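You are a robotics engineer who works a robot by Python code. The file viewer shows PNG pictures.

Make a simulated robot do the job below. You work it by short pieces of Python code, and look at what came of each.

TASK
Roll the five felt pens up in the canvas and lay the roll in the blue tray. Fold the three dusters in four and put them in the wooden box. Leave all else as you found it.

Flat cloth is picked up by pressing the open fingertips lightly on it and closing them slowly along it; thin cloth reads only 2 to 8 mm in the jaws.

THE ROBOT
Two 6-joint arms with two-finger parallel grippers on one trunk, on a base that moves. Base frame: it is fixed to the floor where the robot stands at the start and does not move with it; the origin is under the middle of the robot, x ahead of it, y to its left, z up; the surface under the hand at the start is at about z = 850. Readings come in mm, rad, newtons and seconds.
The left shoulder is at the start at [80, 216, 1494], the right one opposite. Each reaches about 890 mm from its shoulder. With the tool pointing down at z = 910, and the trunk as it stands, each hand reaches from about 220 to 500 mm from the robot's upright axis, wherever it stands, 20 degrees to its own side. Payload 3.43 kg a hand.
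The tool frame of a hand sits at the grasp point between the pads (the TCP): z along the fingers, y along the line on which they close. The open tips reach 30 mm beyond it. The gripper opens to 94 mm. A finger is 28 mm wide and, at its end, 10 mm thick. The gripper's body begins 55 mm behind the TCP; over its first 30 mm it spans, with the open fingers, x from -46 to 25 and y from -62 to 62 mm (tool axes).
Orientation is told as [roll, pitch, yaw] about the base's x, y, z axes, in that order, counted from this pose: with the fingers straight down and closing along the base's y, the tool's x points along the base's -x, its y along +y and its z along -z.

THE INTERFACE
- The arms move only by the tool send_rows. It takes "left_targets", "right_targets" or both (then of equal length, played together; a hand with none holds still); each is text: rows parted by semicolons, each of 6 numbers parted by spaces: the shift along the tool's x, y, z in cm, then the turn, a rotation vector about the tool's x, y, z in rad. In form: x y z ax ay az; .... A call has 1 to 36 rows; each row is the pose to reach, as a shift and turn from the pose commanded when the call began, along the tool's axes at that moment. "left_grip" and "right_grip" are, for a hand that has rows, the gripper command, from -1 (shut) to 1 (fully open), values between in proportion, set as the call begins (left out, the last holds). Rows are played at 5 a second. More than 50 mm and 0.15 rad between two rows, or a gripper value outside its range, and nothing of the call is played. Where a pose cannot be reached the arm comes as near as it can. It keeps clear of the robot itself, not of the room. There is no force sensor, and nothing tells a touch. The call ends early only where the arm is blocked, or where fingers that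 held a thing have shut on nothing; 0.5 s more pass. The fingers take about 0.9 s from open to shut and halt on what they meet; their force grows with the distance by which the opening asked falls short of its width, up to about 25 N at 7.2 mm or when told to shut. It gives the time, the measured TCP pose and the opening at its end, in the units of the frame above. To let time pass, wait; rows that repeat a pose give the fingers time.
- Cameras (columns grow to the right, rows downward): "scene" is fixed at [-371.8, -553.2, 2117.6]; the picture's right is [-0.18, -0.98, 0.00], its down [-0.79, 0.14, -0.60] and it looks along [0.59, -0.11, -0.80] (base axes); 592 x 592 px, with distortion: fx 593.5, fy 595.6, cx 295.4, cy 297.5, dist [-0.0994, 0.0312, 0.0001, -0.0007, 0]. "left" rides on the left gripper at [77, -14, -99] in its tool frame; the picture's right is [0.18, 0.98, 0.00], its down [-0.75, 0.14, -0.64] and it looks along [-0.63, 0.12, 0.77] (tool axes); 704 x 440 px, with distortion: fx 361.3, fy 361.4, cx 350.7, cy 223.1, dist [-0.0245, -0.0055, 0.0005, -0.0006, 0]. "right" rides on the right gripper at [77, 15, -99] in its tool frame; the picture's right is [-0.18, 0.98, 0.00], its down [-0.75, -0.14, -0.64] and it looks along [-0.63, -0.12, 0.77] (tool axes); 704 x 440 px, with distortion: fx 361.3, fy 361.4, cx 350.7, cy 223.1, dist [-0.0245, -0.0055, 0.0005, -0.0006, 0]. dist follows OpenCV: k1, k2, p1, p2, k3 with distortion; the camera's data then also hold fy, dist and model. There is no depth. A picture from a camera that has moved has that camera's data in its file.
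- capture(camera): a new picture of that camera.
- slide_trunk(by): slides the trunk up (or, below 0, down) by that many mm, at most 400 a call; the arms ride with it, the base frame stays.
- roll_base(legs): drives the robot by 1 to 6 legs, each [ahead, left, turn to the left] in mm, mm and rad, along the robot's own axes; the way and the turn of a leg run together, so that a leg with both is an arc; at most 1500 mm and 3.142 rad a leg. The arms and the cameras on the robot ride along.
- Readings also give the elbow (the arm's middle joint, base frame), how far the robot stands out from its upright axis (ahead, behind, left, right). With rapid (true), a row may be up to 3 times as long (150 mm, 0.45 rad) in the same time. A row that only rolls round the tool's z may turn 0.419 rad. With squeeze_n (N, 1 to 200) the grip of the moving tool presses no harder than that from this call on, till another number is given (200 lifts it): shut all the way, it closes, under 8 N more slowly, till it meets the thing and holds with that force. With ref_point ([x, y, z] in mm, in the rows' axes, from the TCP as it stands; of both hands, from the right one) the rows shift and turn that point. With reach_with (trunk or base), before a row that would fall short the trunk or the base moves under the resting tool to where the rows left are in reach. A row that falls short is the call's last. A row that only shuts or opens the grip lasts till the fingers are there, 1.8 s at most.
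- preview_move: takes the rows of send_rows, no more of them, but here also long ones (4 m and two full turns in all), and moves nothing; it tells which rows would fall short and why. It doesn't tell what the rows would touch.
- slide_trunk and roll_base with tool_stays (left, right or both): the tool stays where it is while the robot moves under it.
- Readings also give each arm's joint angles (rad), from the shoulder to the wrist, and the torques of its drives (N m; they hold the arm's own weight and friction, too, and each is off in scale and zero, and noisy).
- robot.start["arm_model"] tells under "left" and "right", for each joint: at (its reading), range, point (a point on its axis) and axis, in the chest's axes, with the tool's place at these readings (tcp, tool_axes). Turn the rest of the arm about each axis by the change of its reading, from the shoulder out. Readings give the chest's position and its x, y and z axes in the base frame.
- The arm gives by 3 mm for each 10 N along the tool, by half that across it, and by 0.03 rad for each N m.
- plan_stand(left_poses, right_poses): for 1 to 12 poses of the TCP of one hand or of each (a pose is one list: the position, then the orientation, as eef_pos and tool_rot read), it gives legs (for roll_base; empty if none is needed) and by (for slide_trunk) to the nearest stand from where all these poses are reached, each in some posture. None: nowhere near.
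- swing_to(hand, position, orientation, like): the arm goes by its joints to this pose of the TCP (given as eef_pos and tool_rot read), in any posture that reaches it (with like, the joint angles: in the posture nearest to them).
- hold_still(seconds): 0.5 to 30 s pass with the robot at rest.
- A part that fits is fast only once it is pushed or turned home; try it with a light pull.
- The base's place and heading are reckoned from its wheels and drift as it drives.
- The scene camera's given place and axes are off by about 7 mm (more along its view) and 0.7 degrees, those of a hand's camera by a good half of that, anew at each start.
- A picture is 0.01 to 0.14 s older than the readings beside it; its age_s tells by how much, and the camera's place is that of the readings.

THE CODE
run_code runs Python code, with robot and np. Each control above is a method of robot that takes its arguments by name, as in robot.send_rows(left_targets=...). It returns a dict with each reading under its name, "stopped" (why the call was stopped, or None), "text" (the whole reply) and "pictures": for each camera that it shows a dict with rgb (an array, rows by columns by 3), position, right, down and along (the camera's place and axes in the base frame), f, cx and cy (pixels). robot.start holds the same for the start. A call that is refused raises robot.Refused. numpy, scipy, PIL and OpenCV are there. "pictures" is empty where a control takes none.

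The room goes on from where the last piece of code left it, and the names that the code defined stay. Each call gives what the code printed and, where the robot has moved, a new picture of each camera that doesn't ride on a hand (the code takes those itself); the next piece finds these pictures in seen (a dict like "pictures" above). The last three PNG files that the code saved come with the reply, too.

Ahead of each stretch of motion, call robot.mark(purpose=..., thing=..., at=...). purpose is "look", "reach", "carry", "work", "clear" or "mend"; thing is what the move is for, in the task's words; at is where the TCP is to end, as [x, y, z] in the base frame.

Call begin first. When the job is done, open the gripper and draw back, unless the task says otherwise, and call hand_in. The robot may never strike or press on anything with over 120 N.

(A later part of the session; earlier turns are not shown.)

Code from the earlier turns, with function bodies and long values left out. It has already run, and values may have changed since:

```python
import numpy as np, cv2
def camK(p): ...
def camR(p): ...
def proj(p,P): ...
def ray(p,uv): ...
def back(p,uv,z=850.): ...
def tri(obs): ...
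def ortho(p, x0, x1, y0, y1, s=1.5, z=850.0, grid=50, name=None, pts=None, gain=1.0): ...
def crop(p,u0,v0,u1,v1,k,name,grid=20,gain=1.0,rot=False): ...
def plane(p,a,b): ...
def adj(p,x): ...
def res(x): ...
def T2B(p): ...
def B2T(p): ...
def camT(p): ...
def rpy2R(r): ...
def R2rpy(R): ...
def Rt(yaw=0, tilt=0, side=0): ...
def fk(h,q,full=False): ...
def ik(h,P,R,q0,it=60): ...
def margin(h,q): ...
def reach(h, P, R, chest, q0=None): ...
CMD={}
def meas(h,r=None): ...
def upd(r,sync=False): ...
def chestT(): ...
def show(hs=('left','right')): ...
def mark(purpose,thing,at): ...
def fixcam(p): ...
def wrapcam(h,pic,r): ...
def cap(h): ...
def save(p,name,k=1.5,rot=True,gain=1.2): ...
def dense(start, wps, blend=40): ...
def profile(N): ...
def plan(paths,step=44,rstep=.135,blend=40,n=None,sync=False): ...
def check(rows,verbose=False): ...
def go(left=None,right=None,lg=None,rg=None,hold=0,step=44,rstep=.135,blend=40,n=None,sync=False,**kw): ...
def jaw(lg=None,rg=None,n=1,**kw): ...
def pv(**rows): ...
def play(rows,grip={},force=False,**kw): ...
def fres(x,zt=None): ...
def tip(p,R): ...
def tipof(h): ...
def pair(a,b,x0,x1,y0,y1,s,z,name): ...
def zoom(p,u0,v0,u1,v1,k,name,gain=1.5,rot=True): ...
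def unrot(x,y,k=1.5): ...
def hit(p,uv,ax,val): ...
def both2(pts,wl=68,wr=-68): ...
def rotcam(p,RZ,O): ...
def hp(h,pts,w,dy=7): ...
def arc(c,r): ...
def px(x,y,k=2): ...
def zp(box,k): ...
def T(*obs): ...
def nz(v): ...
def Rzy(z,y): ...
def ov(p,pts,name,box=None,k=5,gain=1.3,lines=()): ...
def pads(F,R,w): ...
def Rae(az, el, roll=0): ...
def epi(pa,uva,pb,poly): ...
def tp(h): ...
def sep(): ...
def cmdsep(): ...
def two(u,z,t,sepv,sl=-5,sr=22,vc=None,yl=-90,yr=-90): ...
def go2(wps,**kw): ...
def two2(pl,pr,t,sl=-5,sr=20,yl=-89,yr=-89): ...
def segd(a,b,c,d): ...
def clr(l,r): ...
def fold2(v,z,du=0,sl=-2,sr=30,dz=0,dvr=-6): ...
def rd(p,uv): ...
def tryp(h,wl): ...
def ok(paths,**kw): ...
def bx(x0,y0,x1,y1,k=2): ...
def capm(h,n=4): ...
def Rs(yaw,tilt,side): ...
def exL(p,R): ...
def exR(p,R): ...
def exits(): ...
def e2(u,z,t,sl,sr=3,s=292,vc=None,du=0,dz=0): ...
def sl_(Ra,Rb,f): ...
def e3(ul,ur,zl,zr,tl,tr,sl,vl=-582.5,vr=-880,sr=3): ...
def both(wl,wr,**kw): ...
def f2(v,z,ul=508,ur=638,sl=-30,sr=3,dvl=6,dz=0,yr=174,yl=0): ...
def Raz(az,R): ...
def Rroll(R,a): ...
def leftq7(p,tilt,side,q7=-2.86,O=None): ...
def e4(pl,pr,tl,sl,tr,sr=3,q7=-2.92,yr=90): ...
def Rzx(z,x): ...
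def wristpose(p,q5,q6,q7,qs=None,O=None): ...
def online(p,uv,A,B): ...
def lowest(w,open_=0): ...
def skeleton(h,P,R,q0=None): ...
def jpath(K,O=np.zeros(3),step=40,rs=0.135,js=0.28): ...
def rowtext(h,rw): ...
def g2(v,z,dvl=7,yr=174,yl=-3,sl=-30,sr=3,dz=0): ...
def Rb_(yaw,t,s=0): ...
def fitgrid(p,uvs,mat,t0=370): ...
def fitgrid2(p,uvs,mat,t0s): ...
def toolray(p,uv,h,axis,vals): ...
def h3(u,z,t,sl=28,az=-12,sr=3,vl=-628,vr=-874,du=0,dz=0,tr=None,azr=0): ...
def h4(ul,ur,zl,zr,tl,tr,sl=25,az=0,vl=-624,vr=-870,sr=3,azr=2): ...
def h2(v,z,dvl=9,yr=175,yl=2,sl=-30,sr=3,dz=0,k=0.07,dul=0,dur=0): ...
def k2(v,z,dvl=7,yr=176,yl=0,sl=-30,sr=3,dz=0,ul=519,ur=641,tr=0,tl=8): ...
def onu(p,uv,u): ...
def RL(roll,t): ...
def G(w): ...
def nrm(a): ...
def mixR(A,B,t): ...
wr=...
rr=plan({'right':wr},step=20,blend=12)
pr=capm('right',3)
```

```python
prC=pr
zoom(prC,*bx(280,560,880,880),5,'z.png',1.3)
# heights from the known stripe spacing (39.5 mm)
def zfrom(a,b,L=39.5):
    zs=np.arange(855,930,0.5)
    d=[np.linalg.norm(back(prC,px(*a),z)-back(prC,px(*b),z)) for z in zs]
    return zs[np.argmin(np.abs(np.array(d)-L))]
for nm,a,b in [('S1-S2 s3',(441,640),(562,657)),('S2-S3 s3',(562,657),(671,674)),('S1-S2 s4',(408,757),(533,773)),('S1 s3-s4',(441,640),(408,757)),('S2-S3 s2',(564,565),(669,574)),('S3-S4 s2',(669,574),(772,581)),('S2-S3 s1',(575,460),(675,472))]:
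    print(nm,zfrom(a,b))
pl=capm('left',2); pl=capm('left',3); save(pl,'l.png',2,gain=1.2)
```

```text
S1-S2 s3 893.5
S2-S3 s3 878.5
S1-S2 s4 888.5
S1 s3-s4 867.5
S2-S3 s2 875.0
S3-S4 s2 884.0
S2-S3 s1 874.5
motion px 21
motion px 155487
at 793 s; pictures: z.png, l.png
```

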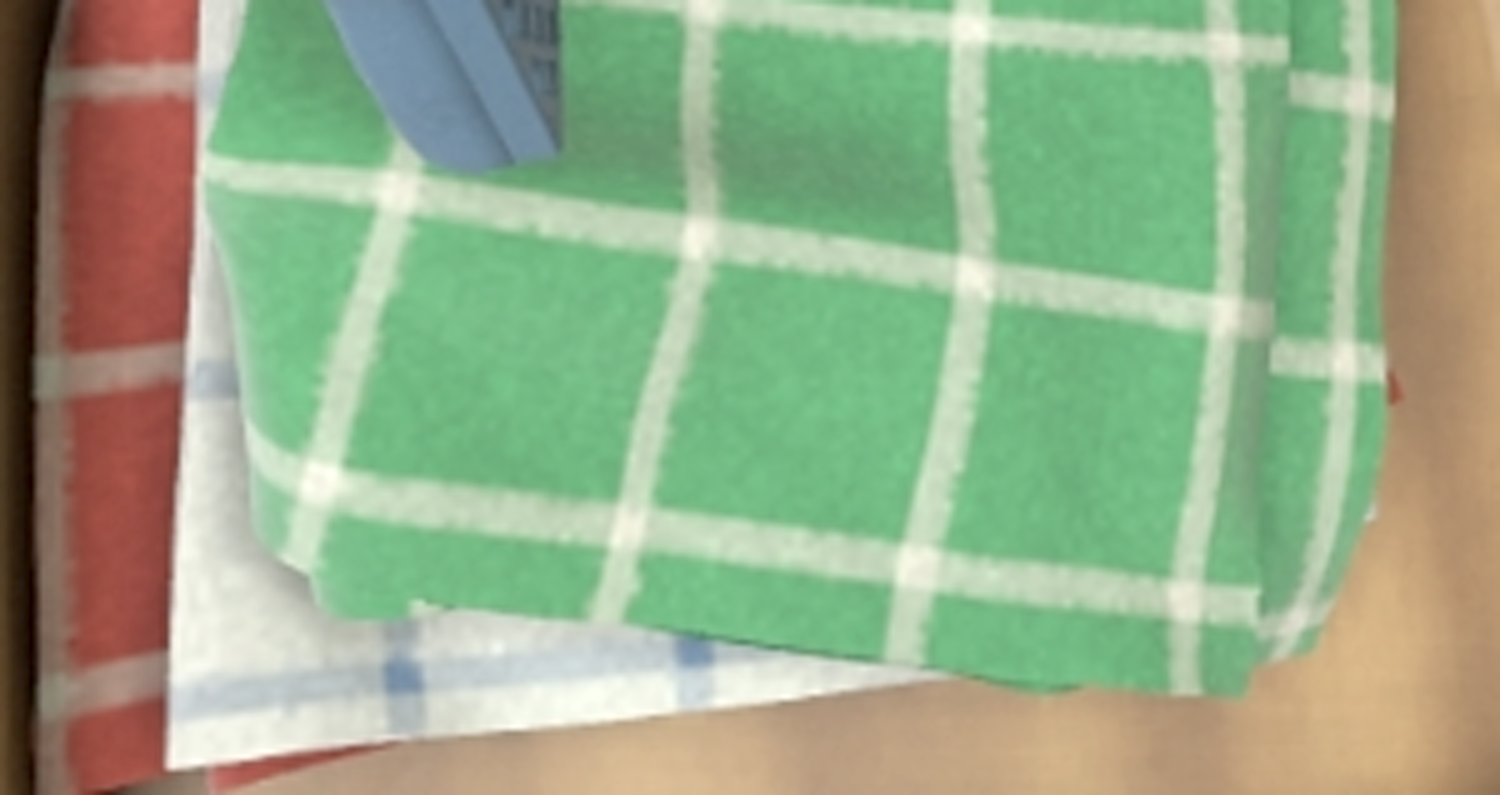

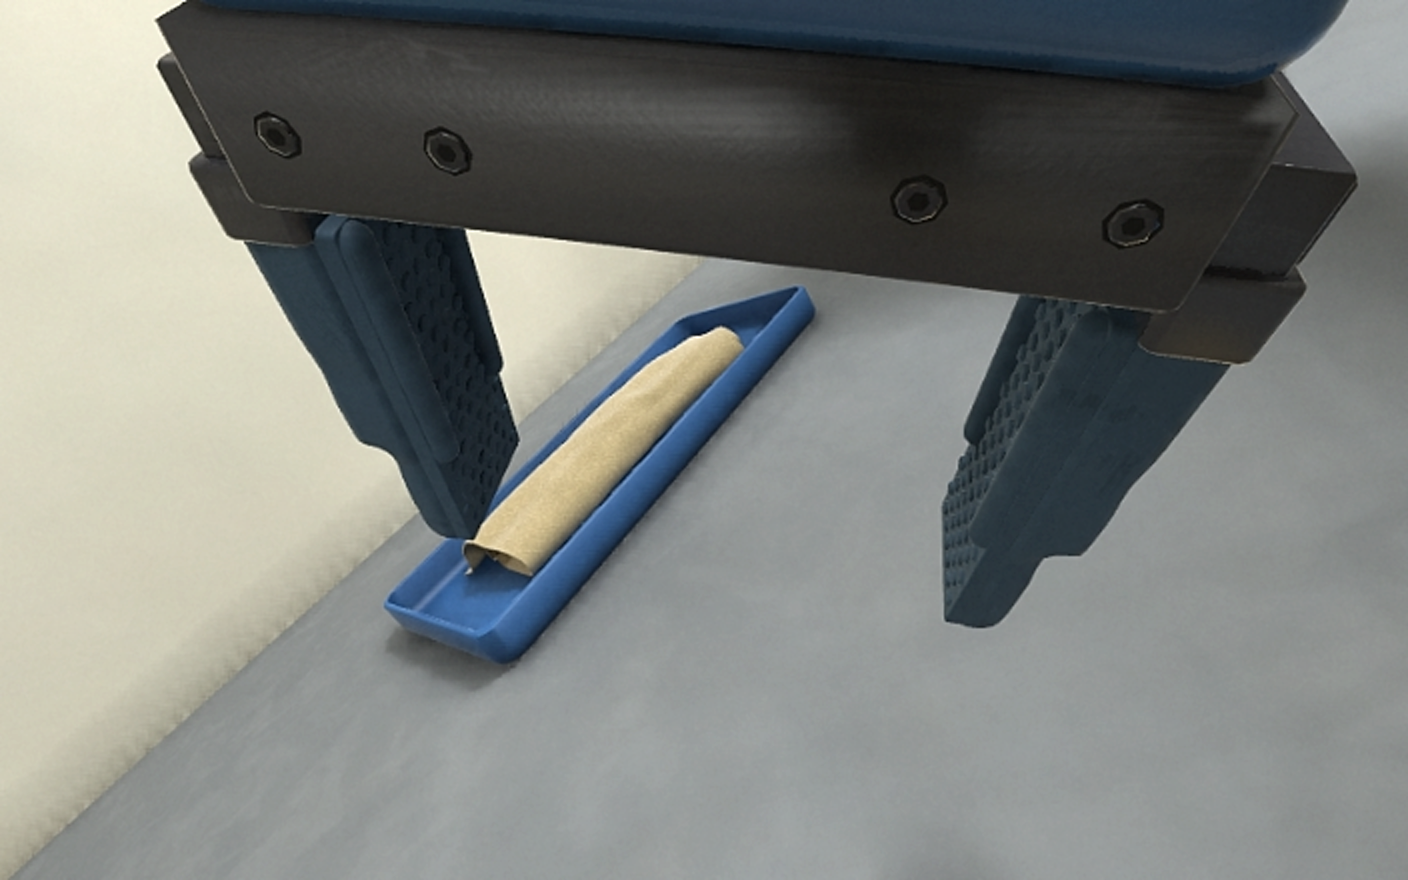

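```python
z0=chestT()[0][2]
mark('clear','wooden box',CMD['right'][0]+np.array([0,0,110]))
r=robot.slide_trunk(by=110); upd(r)
dz=chestT()[0][2]-z0; print(r['stopped'],dz)
for h in ('left','right'):
    P,Rr=CMD[h]; CMD[h]=(P+np.array([0,0,dz]),Rr)
show()
pr=capm('right',2); pr=capm('right',3); pr=capm('right',3); pl=capm('left',2); pl=capm('left',3)
save(pr,'r.png',2,gain=1.2); save(pl,'l.png',2,gain=1.2)
zoom(pl,*bx(460,380,920,820),5,'z.png',1.2)
```

```text
None 109.5
left at [ 484.1 -620.8 1082.7] err [ 0.1 -0.8 -1.1] [-0.002 -0.004  0.005] w 93.9 q [-0.52 -0.37  0.    2.39 -0.31 -1.44 -0.68]
right at [  680.1 -1227.7  1145.7] err [-0.1  0.1 -0.9] [ 0.001  0.004 -0.001] w 79.8 q [ 0.4   0.54  0.    1.56 -0.34 -1.8  -2.06]
t 795.3 stopped None chest [ 101.8 -734.2 1493.2]
motion px 0
motion px 0
motion px 0
motion px 0
motion px 0
at 795 s; pictures: scene, r.png, l.png, z.png
```

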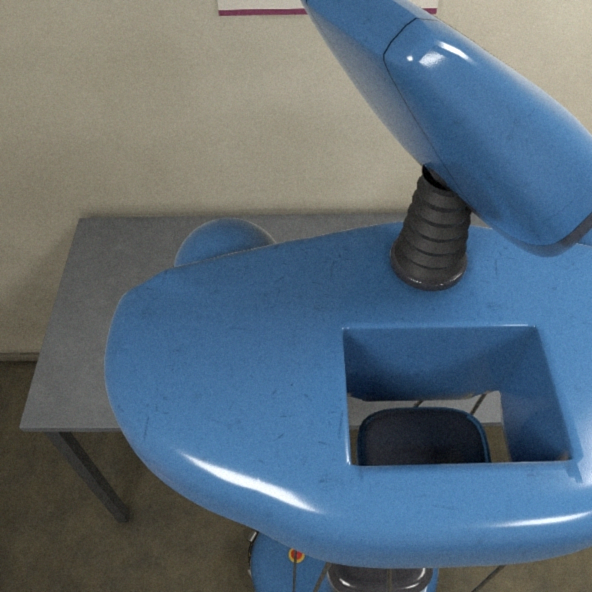

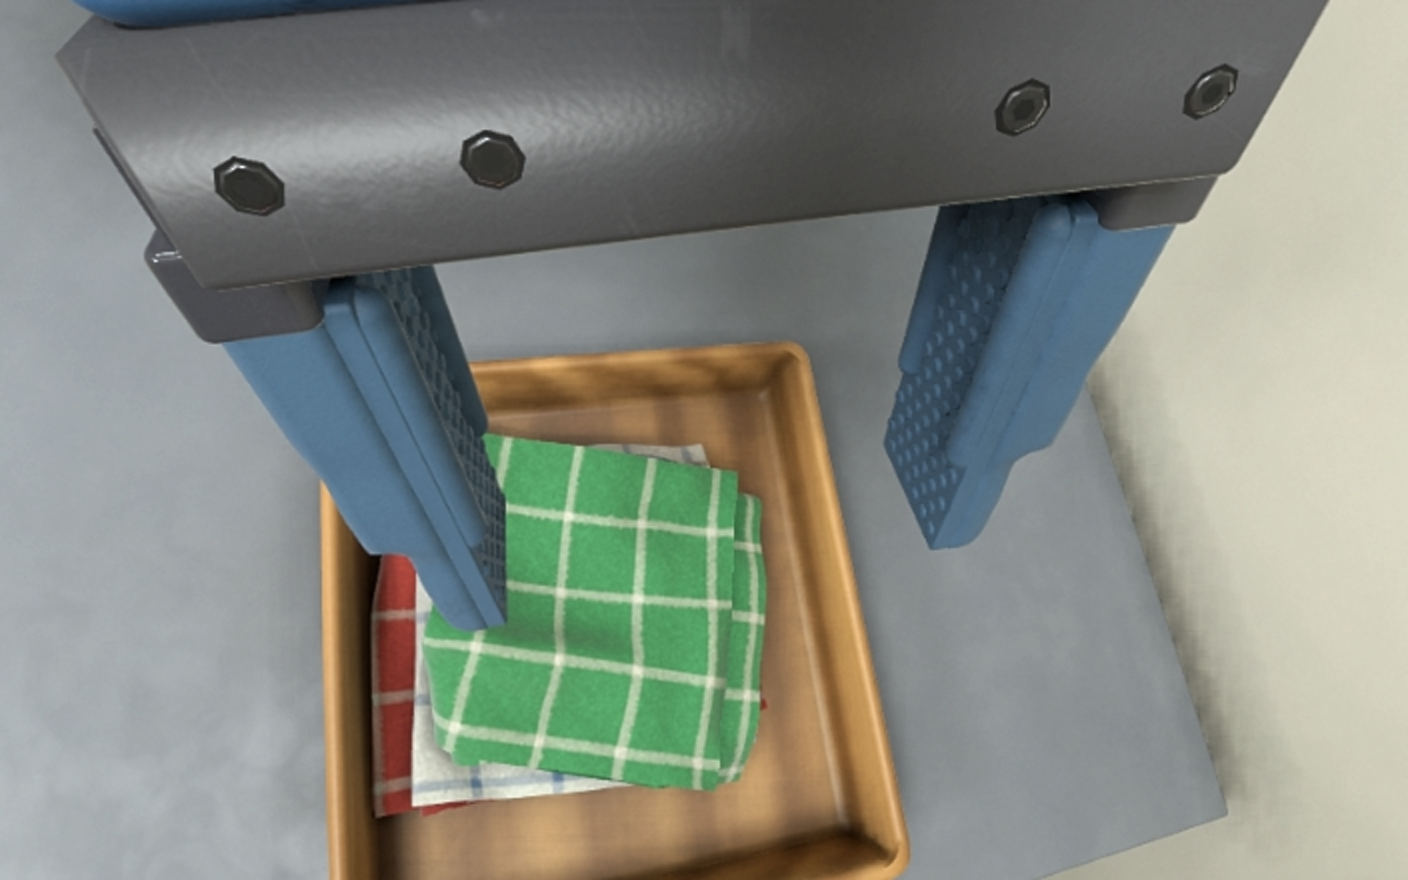

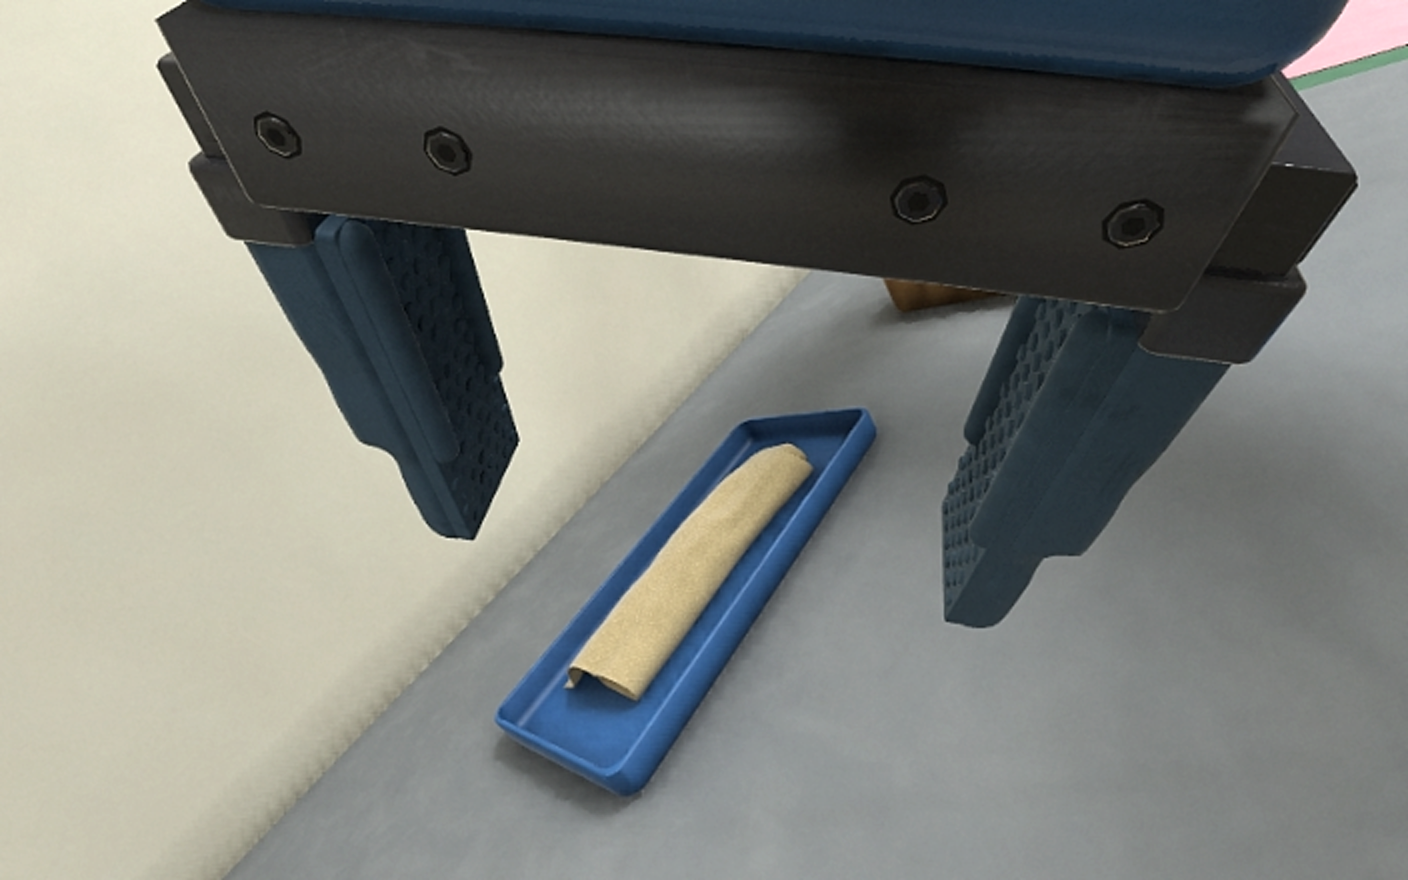

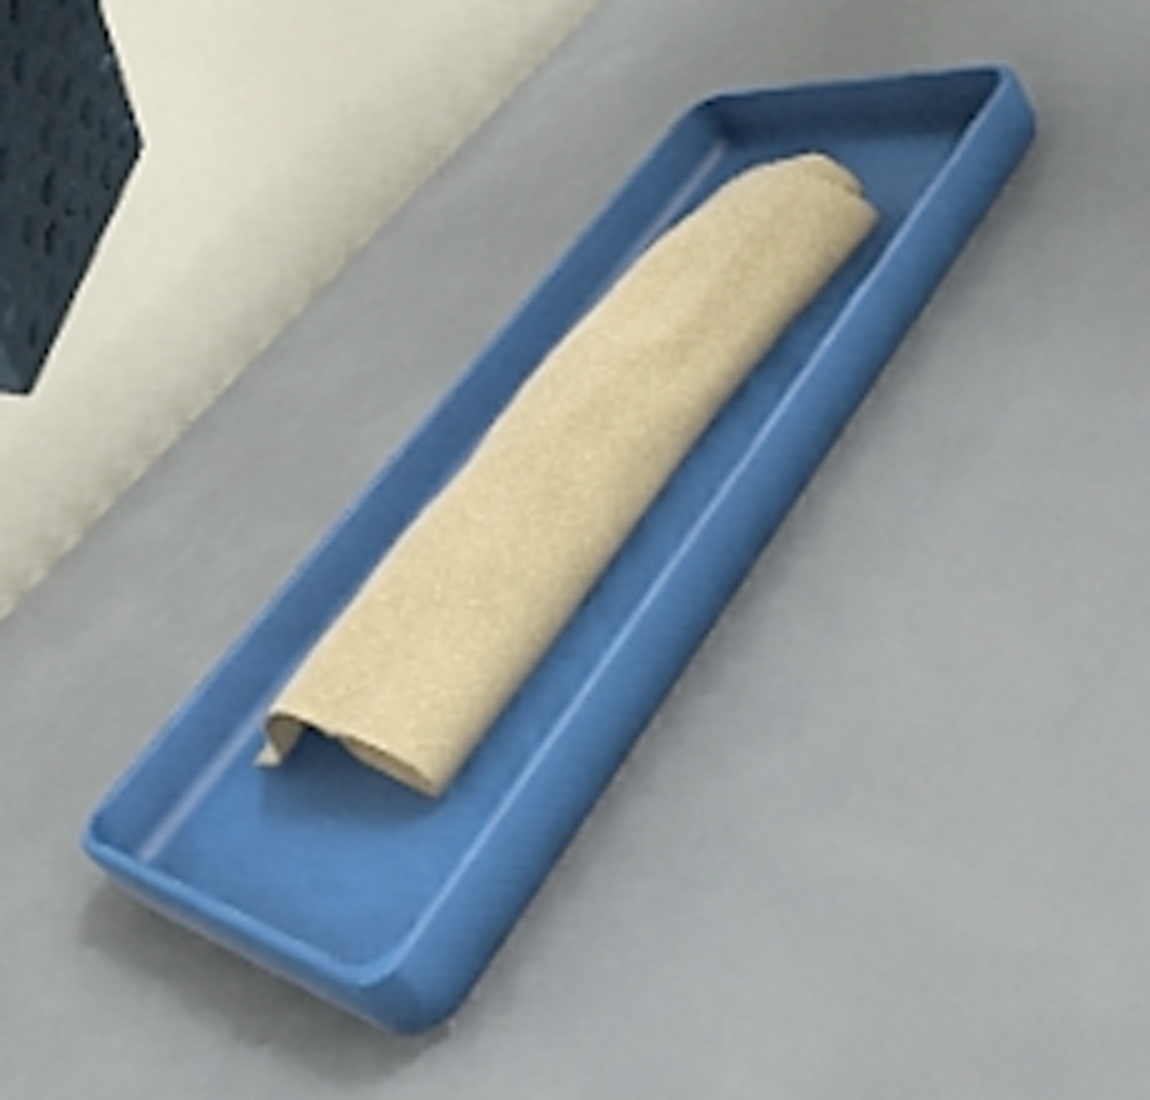

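Request:
hand_in()

```text
Handed in.
```

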